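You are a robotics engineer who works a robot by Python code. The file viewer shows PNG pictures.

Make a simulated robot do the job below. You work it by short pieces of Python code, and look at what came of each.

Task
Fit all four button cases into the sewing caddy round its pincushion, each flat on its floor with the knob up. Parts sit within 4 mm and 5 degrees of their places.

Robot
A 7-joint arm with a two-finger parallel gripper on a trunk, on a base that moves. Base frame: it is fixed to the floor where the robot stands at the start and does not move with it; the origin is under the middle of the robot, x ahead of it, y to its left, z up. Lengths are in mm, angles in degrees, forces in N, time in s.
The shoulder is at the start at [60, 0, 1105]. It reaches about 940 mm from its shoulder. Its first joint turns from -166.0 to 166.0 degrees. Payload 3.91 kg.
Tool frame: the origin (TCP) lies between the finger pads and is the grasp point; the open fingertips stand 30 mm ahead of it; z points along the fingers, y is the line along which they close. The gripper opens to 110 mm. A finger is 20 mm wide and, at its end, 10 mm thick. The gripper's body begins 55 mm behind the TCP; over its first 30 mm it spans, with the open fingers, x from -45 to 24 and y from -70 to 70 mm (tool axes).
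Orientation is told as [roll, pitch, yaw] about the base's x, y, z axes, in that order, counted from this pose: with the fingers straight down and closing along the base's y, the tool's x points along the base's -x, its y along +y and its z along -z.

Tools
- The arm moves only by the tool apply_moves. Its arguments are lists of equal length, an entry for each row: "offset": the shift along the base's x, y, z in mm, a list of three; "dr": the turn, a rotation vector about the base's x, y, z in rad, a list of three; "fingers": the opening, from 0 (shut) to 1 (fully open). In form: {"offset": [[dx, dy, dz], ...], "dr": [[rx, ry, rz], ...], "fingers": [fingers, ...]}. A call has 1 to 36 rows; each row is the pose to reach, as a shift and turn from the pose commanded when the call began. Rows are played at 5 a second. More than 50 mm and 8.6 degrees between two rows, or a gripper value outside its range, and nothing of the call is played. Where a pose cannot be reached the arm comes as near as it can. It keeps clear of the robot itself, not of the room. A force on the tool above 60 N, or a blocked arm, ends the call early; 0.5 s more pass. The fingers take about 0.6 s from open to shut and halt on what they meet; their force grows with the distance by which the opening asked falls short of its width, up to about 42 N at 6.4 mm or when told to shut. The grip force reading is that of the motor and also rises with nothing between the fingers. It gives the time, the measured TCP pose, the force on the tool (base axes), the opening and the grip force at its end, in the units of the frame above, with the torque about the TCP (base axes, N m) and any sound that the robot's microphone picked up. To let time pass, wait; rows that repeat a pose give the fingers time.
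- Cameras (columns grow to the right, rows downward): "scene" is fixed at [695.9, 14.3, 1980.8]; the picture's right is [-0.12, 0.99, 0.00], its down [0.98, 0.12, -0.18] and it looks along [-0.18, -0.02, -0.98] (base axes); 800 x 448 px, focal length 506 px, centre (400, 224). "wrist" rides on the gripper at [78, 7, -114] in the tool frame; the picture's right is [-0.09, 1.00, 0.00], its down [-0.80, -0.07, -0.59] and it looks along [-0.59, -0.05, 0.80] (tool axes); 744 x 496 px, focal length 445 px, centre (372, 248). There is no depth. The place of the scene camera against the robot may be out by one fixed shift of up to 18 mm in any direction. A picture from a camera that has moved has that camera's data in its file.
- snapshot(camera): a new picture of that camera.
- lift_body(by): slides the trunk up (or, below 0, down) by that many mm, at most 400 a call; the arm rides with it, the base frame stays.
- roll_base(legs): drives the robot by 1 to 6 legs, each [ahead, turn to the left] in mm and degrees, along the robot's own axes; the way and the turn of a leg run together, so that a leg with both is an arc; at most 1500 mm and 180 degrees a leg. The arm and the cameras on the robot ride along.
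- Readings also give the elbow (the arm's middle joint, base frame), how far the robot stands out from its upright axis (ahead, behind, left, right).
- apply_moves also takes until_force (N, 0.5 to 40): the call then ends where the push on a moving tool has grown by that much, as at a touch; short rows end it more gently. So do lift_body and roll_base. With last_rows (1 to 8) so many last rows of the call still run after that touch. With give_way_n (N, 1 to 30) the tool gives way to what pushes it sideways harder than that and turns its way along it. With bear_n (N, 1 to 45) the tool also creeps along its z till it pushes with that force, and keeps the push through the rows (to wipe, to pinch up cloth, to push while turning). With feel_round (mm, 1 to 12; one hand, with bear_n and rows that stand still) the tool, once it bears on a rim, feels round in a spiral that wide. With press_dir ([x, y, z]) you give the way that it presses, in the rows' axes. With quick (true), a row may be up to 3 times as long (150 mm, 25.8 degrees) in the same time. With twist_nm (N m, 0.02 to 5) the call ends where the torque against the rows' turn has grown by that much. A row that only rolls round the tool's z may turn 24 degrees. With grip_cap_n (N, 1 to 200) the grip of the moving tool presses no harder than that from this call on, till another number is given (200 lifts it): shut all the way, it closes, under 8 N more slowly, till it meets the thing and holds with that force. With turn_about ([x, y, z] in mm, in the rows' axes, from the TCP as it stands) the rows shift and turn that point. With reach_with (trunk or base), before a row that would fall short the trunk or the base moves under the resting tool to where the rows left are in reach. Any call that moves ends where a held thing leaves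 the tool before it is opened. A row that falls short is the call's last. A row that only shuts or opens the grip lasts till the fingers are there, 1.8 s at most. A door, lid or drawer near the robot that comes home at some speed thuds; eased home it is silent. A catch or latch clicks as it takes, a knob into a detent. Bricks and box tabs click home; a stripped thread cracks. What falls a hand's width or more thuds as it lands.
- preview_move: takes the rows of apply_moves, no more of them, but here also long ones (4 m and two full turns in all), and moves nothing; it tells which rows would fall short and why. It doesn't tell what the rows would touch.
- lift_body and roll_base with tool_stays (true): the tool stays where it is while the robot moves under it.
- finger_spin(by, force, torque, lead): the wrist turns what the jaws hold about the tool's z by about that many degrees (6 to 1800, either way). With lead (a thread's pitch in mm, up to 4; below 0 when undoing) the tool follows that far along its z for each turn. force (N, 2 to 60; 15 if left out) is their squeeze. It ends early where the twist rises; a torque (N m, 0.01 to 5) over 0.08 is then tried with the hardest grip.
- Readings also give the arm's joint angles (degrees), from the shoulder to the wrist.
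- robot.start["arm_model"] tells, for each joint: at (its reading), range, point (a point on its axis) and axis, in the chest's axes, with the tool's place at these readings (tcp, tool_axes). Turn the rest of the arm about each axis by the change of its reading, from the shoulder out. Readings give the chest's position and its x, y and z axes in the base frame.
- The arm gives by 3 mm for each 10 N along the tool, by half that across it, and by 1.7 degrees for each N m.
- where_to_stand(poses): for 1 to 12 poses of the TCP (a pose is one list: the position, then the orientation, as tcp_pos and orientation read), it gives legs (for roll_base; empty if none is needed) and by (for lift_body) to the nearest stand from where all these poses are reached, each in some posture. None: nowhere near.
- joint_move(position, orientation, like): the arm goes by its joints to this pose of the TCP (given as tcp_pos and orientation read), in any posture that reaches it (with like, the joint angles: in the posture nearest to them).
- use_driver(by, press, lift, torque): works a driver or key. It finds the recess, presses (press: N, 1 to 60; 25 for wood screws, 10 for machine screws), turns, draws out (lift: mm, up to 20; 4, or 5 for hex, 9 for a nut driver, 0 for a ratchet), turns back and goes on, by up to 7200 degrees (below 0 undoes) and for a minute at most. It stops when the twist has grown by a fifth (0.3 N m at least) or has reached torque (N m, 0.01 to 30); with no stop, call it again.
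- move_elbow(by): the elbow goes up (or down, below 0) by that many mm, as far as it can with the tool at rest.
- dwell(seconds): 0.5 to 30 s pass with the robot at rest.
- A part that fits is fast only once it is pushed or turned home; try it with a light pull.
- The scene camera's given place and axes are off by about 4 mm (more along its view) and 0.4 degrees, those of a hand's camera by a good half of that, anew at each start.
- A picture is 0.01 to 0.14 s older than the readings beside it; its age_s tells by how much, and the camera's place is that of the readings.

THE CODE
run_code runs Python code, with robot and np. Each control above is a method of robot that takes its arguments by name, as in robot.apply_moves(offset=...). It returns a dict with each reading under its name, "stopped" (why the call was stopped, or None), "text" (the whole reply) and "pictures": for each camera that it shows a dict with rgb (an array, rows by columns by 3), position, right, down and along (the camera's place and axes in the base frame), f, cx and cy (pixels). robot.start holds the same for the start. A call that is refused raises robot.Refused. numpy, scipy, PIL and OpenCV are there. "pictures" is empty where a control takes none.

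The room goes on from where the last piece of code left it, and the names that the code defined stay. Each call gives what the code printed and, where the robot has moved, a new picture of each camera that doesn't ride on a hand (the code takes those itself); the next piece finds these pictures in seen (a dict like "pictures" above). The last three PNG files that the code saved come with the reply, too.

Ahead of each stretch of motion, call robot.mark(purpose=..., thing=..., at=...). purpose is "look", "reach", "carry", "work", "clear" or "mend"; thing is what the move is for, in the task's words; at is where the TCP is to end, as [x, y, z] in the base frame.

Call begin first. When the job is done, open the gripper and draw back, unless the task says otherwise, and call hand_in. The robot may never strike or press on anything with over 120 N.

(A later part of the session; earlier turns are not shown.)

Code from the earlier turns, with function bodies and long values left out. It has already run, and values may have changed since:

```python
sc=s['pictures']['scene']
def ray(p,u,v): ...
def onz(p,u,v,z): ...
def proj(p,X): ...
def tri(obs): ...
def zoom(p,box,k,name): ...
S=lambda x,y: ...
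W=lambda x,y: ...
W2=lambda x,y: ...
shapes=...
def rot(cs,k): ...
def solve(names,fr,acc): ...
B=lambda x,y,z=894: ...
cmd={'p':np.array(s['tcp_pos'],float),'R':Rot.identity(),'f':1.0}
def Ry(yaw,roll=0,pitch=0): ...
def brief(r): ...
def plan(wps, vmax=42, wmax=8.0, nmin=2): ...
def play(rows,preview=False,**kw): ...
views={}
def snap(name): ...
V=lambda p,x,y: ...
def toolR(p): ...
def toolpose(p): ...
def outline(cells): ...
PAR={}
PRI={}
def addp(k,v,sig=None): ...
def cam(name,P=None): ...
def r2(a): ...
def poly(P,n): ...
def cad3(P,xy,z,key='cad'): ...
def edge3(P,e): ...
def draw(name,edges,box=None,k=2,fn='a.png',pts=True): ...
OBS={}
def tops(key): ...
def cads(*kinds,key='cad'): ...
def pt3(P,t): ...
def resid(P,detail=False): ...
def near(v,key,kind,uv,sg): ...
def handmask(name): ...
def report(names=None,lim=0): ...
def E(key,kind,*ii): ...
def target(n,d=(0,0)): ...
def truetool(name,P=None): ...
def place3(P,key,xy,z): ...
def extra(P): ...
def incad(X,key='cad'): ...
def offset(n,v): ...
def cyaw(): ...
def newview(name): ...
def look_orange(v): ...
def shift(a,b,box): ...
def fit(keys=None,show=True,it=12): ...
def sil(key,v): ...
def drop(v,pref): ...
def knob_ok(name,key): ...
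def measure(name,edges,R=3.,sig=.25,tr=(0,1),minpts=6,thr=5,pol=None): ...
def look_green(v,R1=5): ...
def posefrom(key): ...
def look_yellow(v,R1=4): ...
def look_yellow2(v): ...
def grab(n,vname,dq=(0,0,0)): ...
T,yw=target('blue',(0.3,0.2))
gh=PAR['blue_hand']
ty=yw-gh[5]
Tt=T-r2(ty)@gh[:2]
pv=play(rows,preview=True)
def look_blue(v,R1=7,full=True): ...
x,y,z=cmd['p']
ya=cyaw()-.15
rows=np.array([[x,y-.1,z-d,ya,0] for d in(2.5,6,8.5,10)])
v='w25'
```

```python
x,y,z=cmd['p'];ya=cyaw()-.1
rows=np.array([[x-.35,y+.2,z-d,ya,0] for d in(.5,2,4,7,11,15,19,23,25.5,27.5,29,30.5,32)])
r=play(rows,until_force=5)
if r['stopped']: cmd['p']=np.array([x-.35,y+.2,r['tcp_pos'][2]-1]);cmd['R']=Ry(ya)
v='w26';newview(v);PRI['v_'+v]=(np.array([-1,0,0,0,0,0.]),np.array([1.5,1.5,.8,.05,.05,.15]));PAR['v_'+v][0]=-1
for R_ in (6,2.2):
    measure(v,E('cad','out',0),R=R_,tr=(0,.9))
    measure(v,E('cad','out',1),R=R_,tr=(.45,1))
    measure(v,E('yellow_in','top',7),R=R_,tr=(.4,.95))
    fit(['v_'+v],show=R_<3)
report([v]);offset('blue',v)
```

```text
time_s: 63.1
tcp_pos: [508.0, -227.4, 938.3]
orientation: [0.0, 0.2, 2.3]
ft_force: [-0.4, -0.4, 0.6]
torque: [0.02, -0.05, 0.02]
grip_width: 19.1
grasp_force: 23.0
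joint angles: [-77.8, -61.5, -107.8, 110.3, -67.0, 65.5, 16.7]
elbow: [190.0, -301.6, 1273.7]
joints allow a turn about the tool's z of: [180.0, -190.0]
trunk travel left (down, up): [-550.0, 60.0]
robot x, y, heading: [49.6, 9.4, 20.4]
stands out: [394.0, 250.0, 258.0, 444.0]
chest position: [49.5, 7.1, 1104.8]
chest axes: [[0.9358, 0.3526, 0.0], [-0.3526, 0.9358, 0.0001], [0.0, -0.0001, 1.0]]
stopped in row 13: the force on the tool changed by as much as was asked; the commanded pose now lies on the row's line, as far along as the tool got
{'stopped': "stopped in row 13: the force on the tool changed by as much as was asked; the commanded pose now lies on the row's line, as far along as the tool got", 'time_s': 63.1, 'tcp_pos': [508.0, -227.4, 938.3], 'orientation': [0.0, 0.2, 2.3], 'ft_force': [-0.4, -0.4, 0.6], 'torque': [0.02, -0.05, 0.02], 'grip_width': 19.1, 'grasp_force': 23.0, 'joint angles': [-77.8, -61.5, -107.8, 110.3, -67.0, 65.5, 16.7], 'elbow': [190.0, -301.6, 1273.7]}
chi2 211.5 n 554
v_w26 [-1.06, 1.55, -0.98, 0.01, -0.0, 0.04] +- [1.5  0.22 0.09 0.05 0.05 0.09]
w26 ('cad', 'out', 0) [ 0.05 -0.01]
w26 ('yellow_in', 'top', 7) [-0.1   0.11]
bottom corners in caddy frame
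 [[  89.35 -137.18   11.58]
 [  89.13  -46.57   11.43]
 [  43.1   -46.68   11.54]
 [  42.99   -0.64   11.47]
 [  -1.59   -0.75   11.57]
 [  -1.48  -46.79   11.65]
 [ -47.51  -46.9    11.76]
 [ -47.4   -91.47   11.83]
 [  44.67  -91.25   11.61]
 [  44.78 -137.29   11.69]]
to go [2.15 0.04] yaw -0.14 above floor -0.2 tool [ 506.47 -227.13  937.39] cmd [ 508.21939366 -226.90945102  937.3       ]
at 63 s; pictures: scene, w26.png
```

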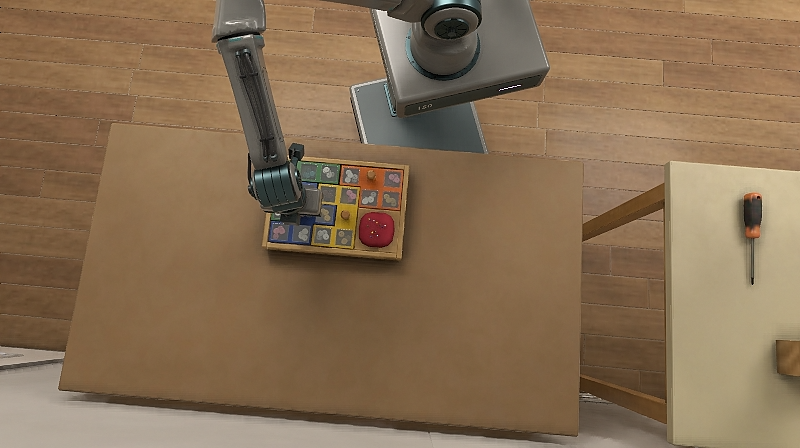

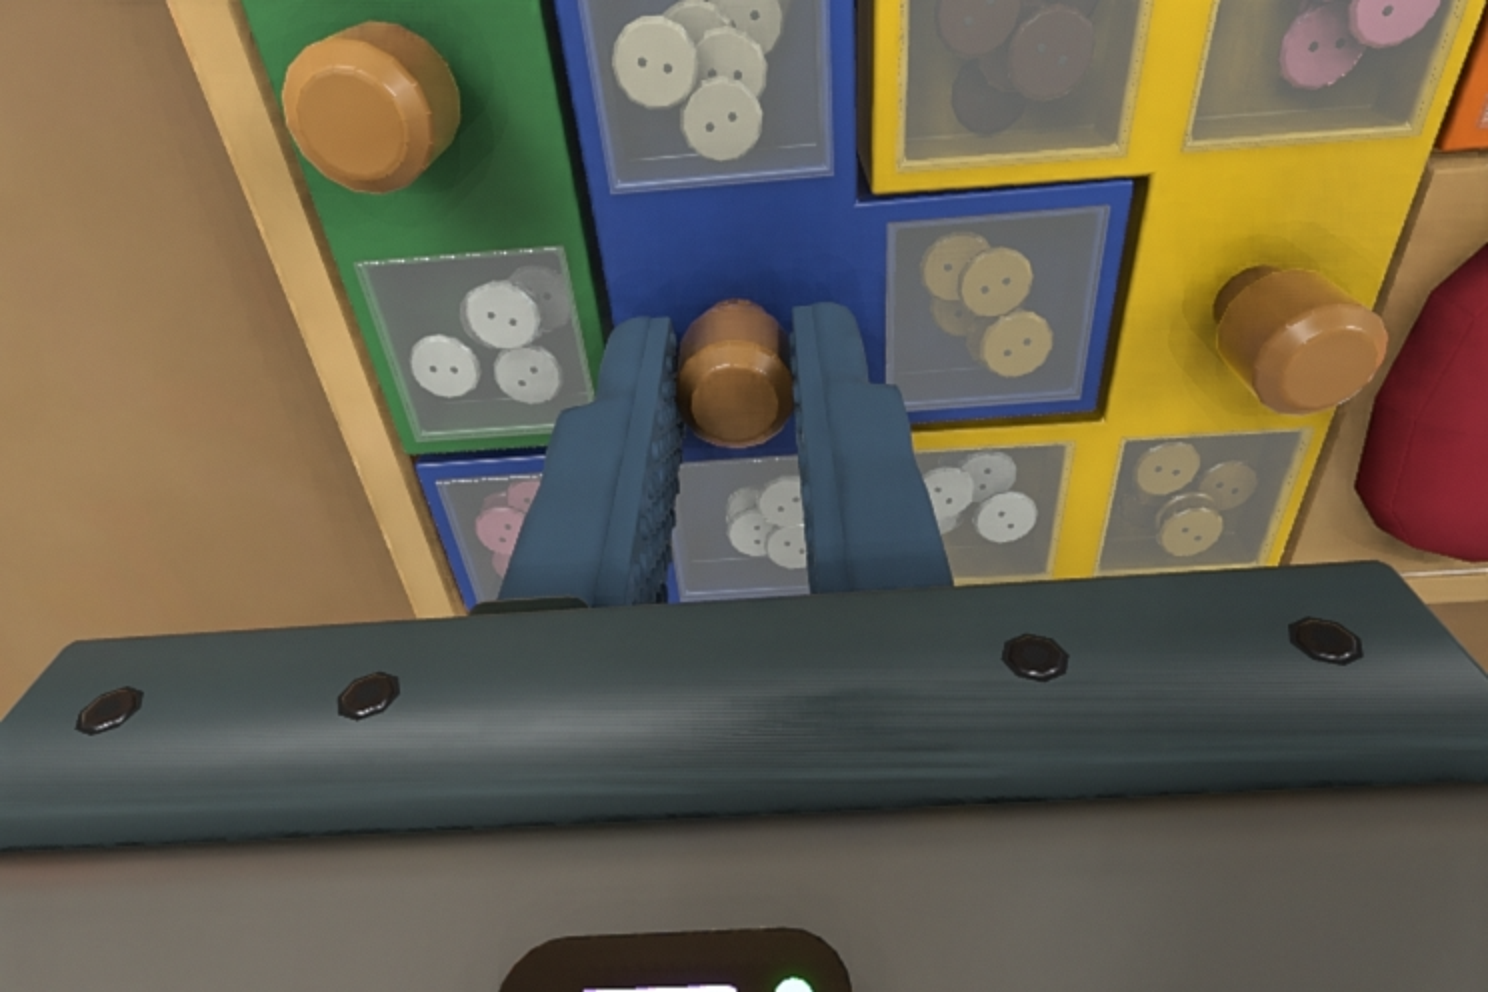

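```python
x,y,z=cmd['p'];ya=cyaw()
robot.mark(purpose='clear',thing='blue button case',at=[450,-360,1110])
up=np.array([[x,y,z,ya,.36],[x,y,z+2,ya,.38],[x,y,z+20,ya,.40],[x,y,z+50,ya,.45],[x-5,y-12,z+88,ya,.6],[x-18,y-42,z+120,ya,.8],[x-34,y-78,z+146,ya,1],[x-48,y-110,z+163,ya,1],[x-56,y-128,z+171,ya,1],[450,-360,1110,ya,1]])
r=play(up);print(r['text'])
v='w27';newview(v);PRI['v_'+v]=(np.array([-1,0,0,0,0,0.]),np.array([1.5,1.5,.8,.05,.05,.15]))
sn=robot.snapshot(camera='scene')['pictures']['scene'];views['sc3']=sn
T,yw=target('blue');addp('blue_in',[T[0],T[1],yw],[3,3,2])
zoom(sn,(250,140,425,275),8,'a.png')
print('caddy shift mm',shift(sc,sn,(362,214,412,266)))
```

```text
{'stopped': None, 'time_s': 65.7, 'tcp_pos': [449.8, -363.0, 1108.2], 'orientation': [0.0, 0.0, 1.9], 'ft_force': [-0.2, 0.2, 0.9], 'torque': [0.02, 0.0, 0.02], 'grip_width': 110.0, 'grasp_force': 0.2, 'joint angles': [-62.7, -54.7, -94.9, 91.9, -54.7, 85.0, -9.8], 'elbow': [108.5, -288.1, 1320.8]}
time_s: 65.7
tcp_pos: [449.8, -363.0, 1108.2]
orientation: [0.0, 0.0, 1.9]
ft_force: [-0.2, 0.2, 0.9]
torque: [0.02, 0.0, 0.02]
grip_width: 110.0
grasp_force: 0.2
joint angles: [-62.7, -54.7, -94.9, 91.9, -54.7, 85.0, -9.8]
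elbow: [108.5, -288.1, 1320.8]
joints allow a turn about the tool's z of: [210.0, -170.0]
trunk travel left (down, up): [-550.0, 60.0]
robot x, y, heading: [49.6, 9.4, 20.4]
stands out: [296.0, 250.0, 258.0, 559.0]
chest position: [48.6, 8.3, 1106.7]
chest axes: [[0.9358, 0.3525, 0.0001], [-0.3525, 0.9358, 0.0001], [0.0, -0.0002, 1.0]]
caddy shift mm (0.991, array([-0.01, -0.22]))
at 66 s; pictures: scene, w27.png, a.png
```

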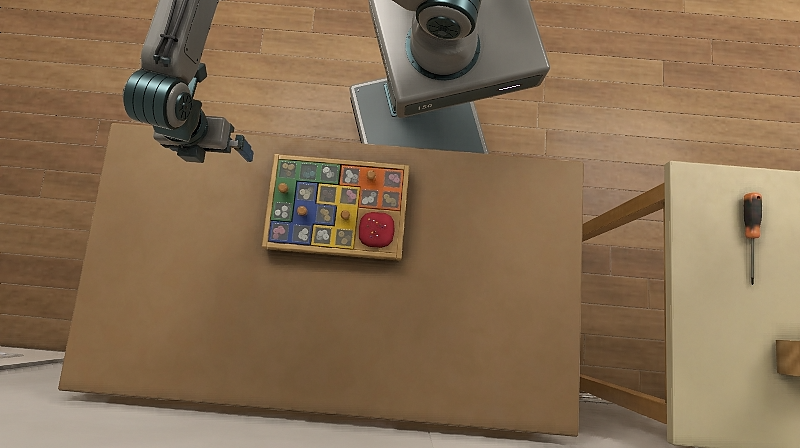

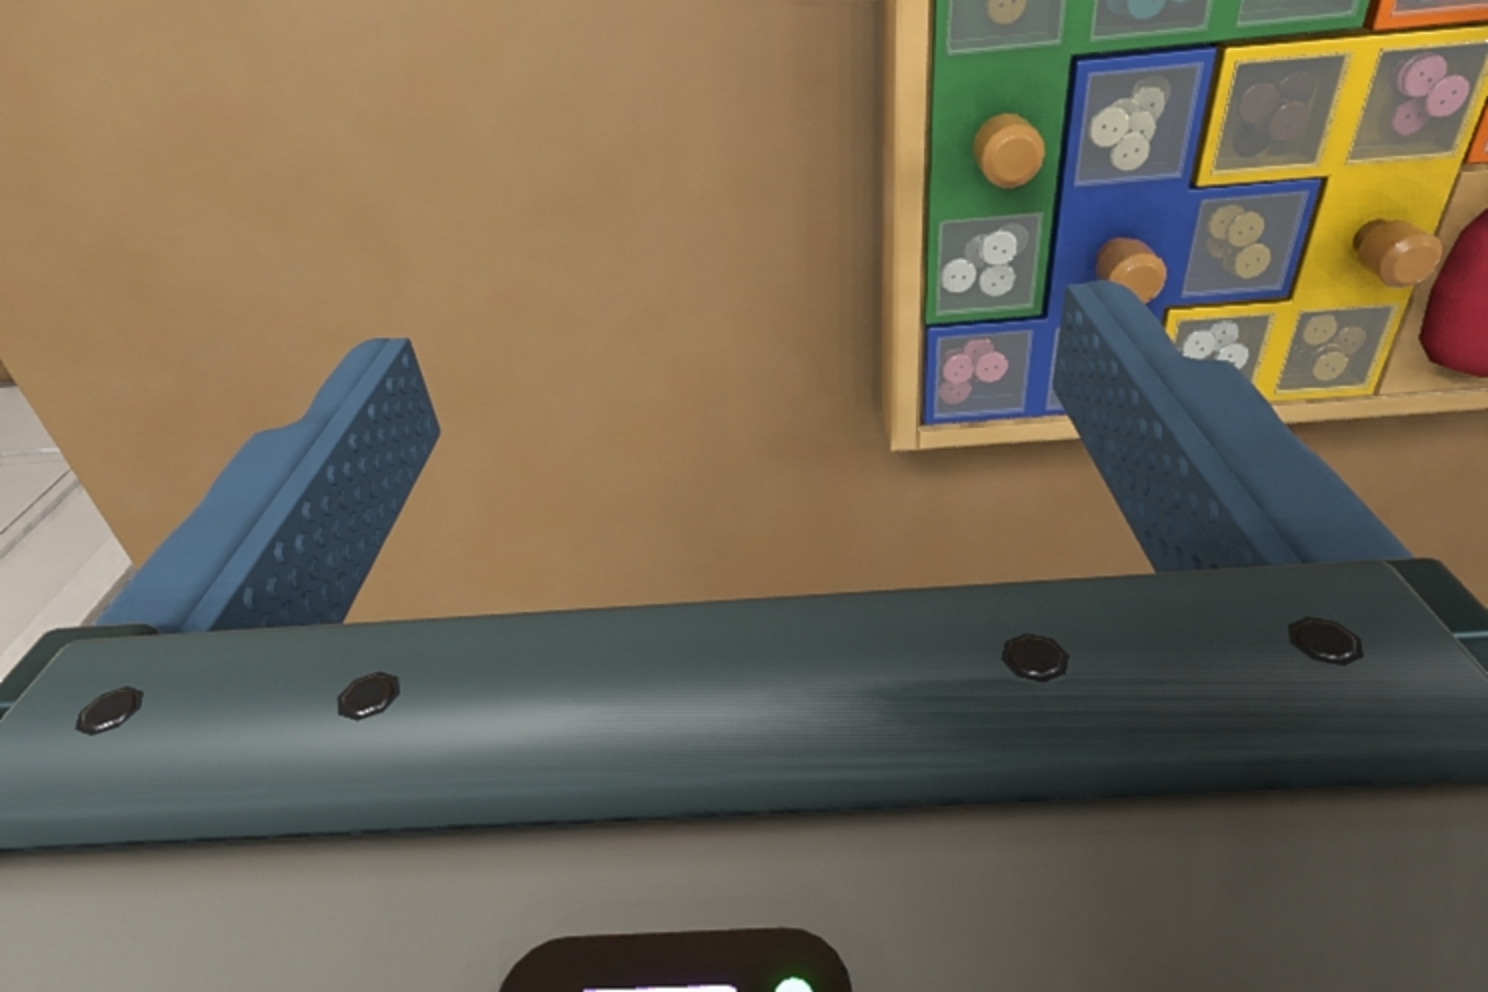

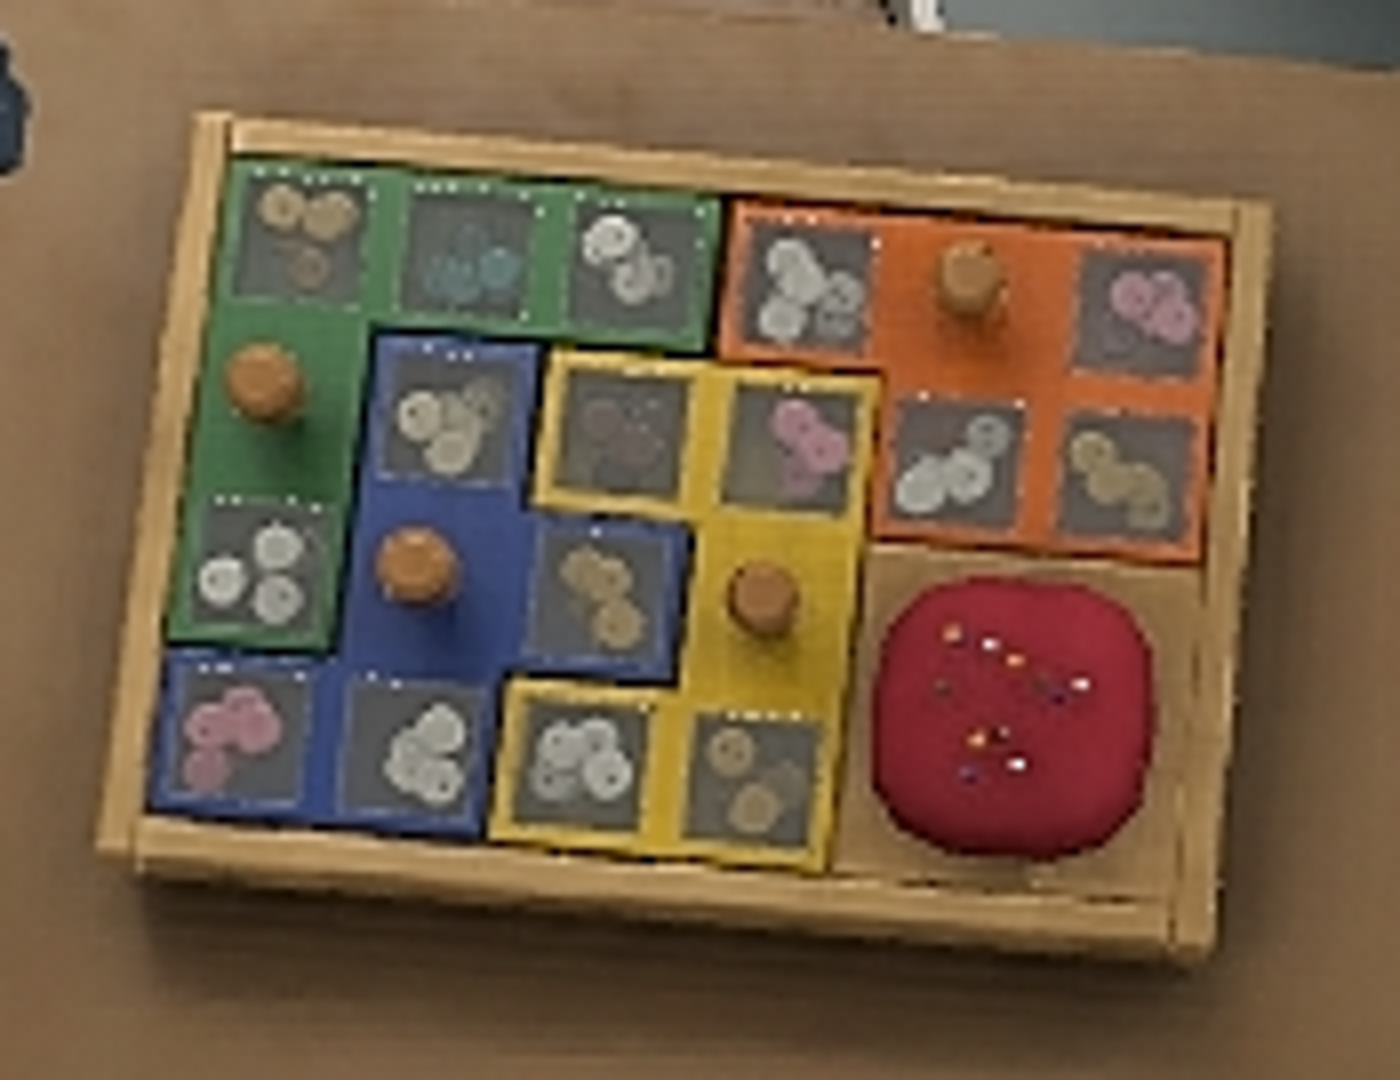

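```python
v='w27'
for R_ in(3.5,2):
    measure(v,E('cad','out',1)+E('yellow_in','top',2,3,4)+E('green_in','top',0,1,2),R=R_)
    fit(['v_'+v],show=False)
for R_ in(2.5,2):
    measure(v,E('blue_in','top',2,3,5,6,7),R=R_);fit(['blue_in'],show=False)
report([v])
for n in shapes:
    T,yw=target(n);q=PAR[n+'_in'];print(n,'off mm',np.linalg.norm(q[:2]-T).round(1),'deg',round((q[2]-yw+180)%360-180,1))
draw(v,sum([tops(n+'_in') for n in shapes],[])+cads('out'),(430,0,744,240),4,fn='a.png',pts=False)
```

```text
w27 ('cad', 'out', 1) [-0.52  0.27]
w27 ('yellow_in', 'top', 2) [-0.51 -0.4 ]
w27 ('yellow_in', 'top', 3) [0.08 0.28]
w27 ('yellow_in', 'top', 4) [0.2  0.18]
w27 ('green_in', 'top', 0) [1.94 2.07]
w27 ('green_in', 'top', 1) [0.07 0.17]
w27 ('green_in', 'top', 2) [-0.02  0.1 ]
w27 ('blue_in', 'top', 2) [2.21 2.48]
w27 ('blue_in', 'top', 3) [1.67 2.03]
w27 ('blue_in', 'top', 5) [-0.28 -0.06]
w27 ('blue_in', 'top', 6) [0.29 0.69]
w27 ('blue_in', 'top', 7) [0.1 0.6]
orange off mm 1.2 deg 0.1
green off mm 1.5 deg 0.1
yellow off mm 1.2 deg -0.4
blue off mm 0.4 deg 0.5
at 66 s; pictures: a.png
```

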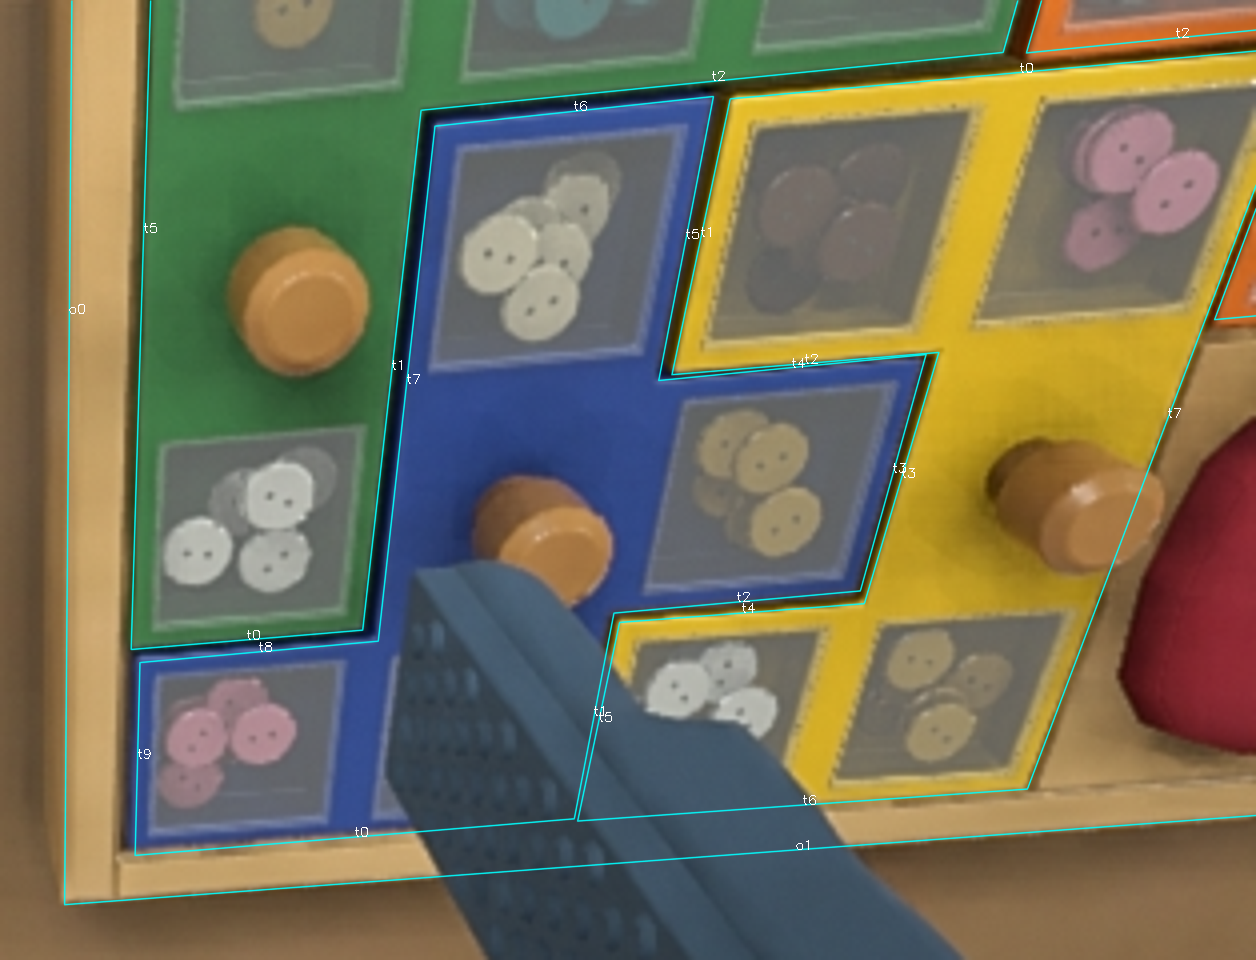

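Request:
hand_in()

```text
Handed in.
```

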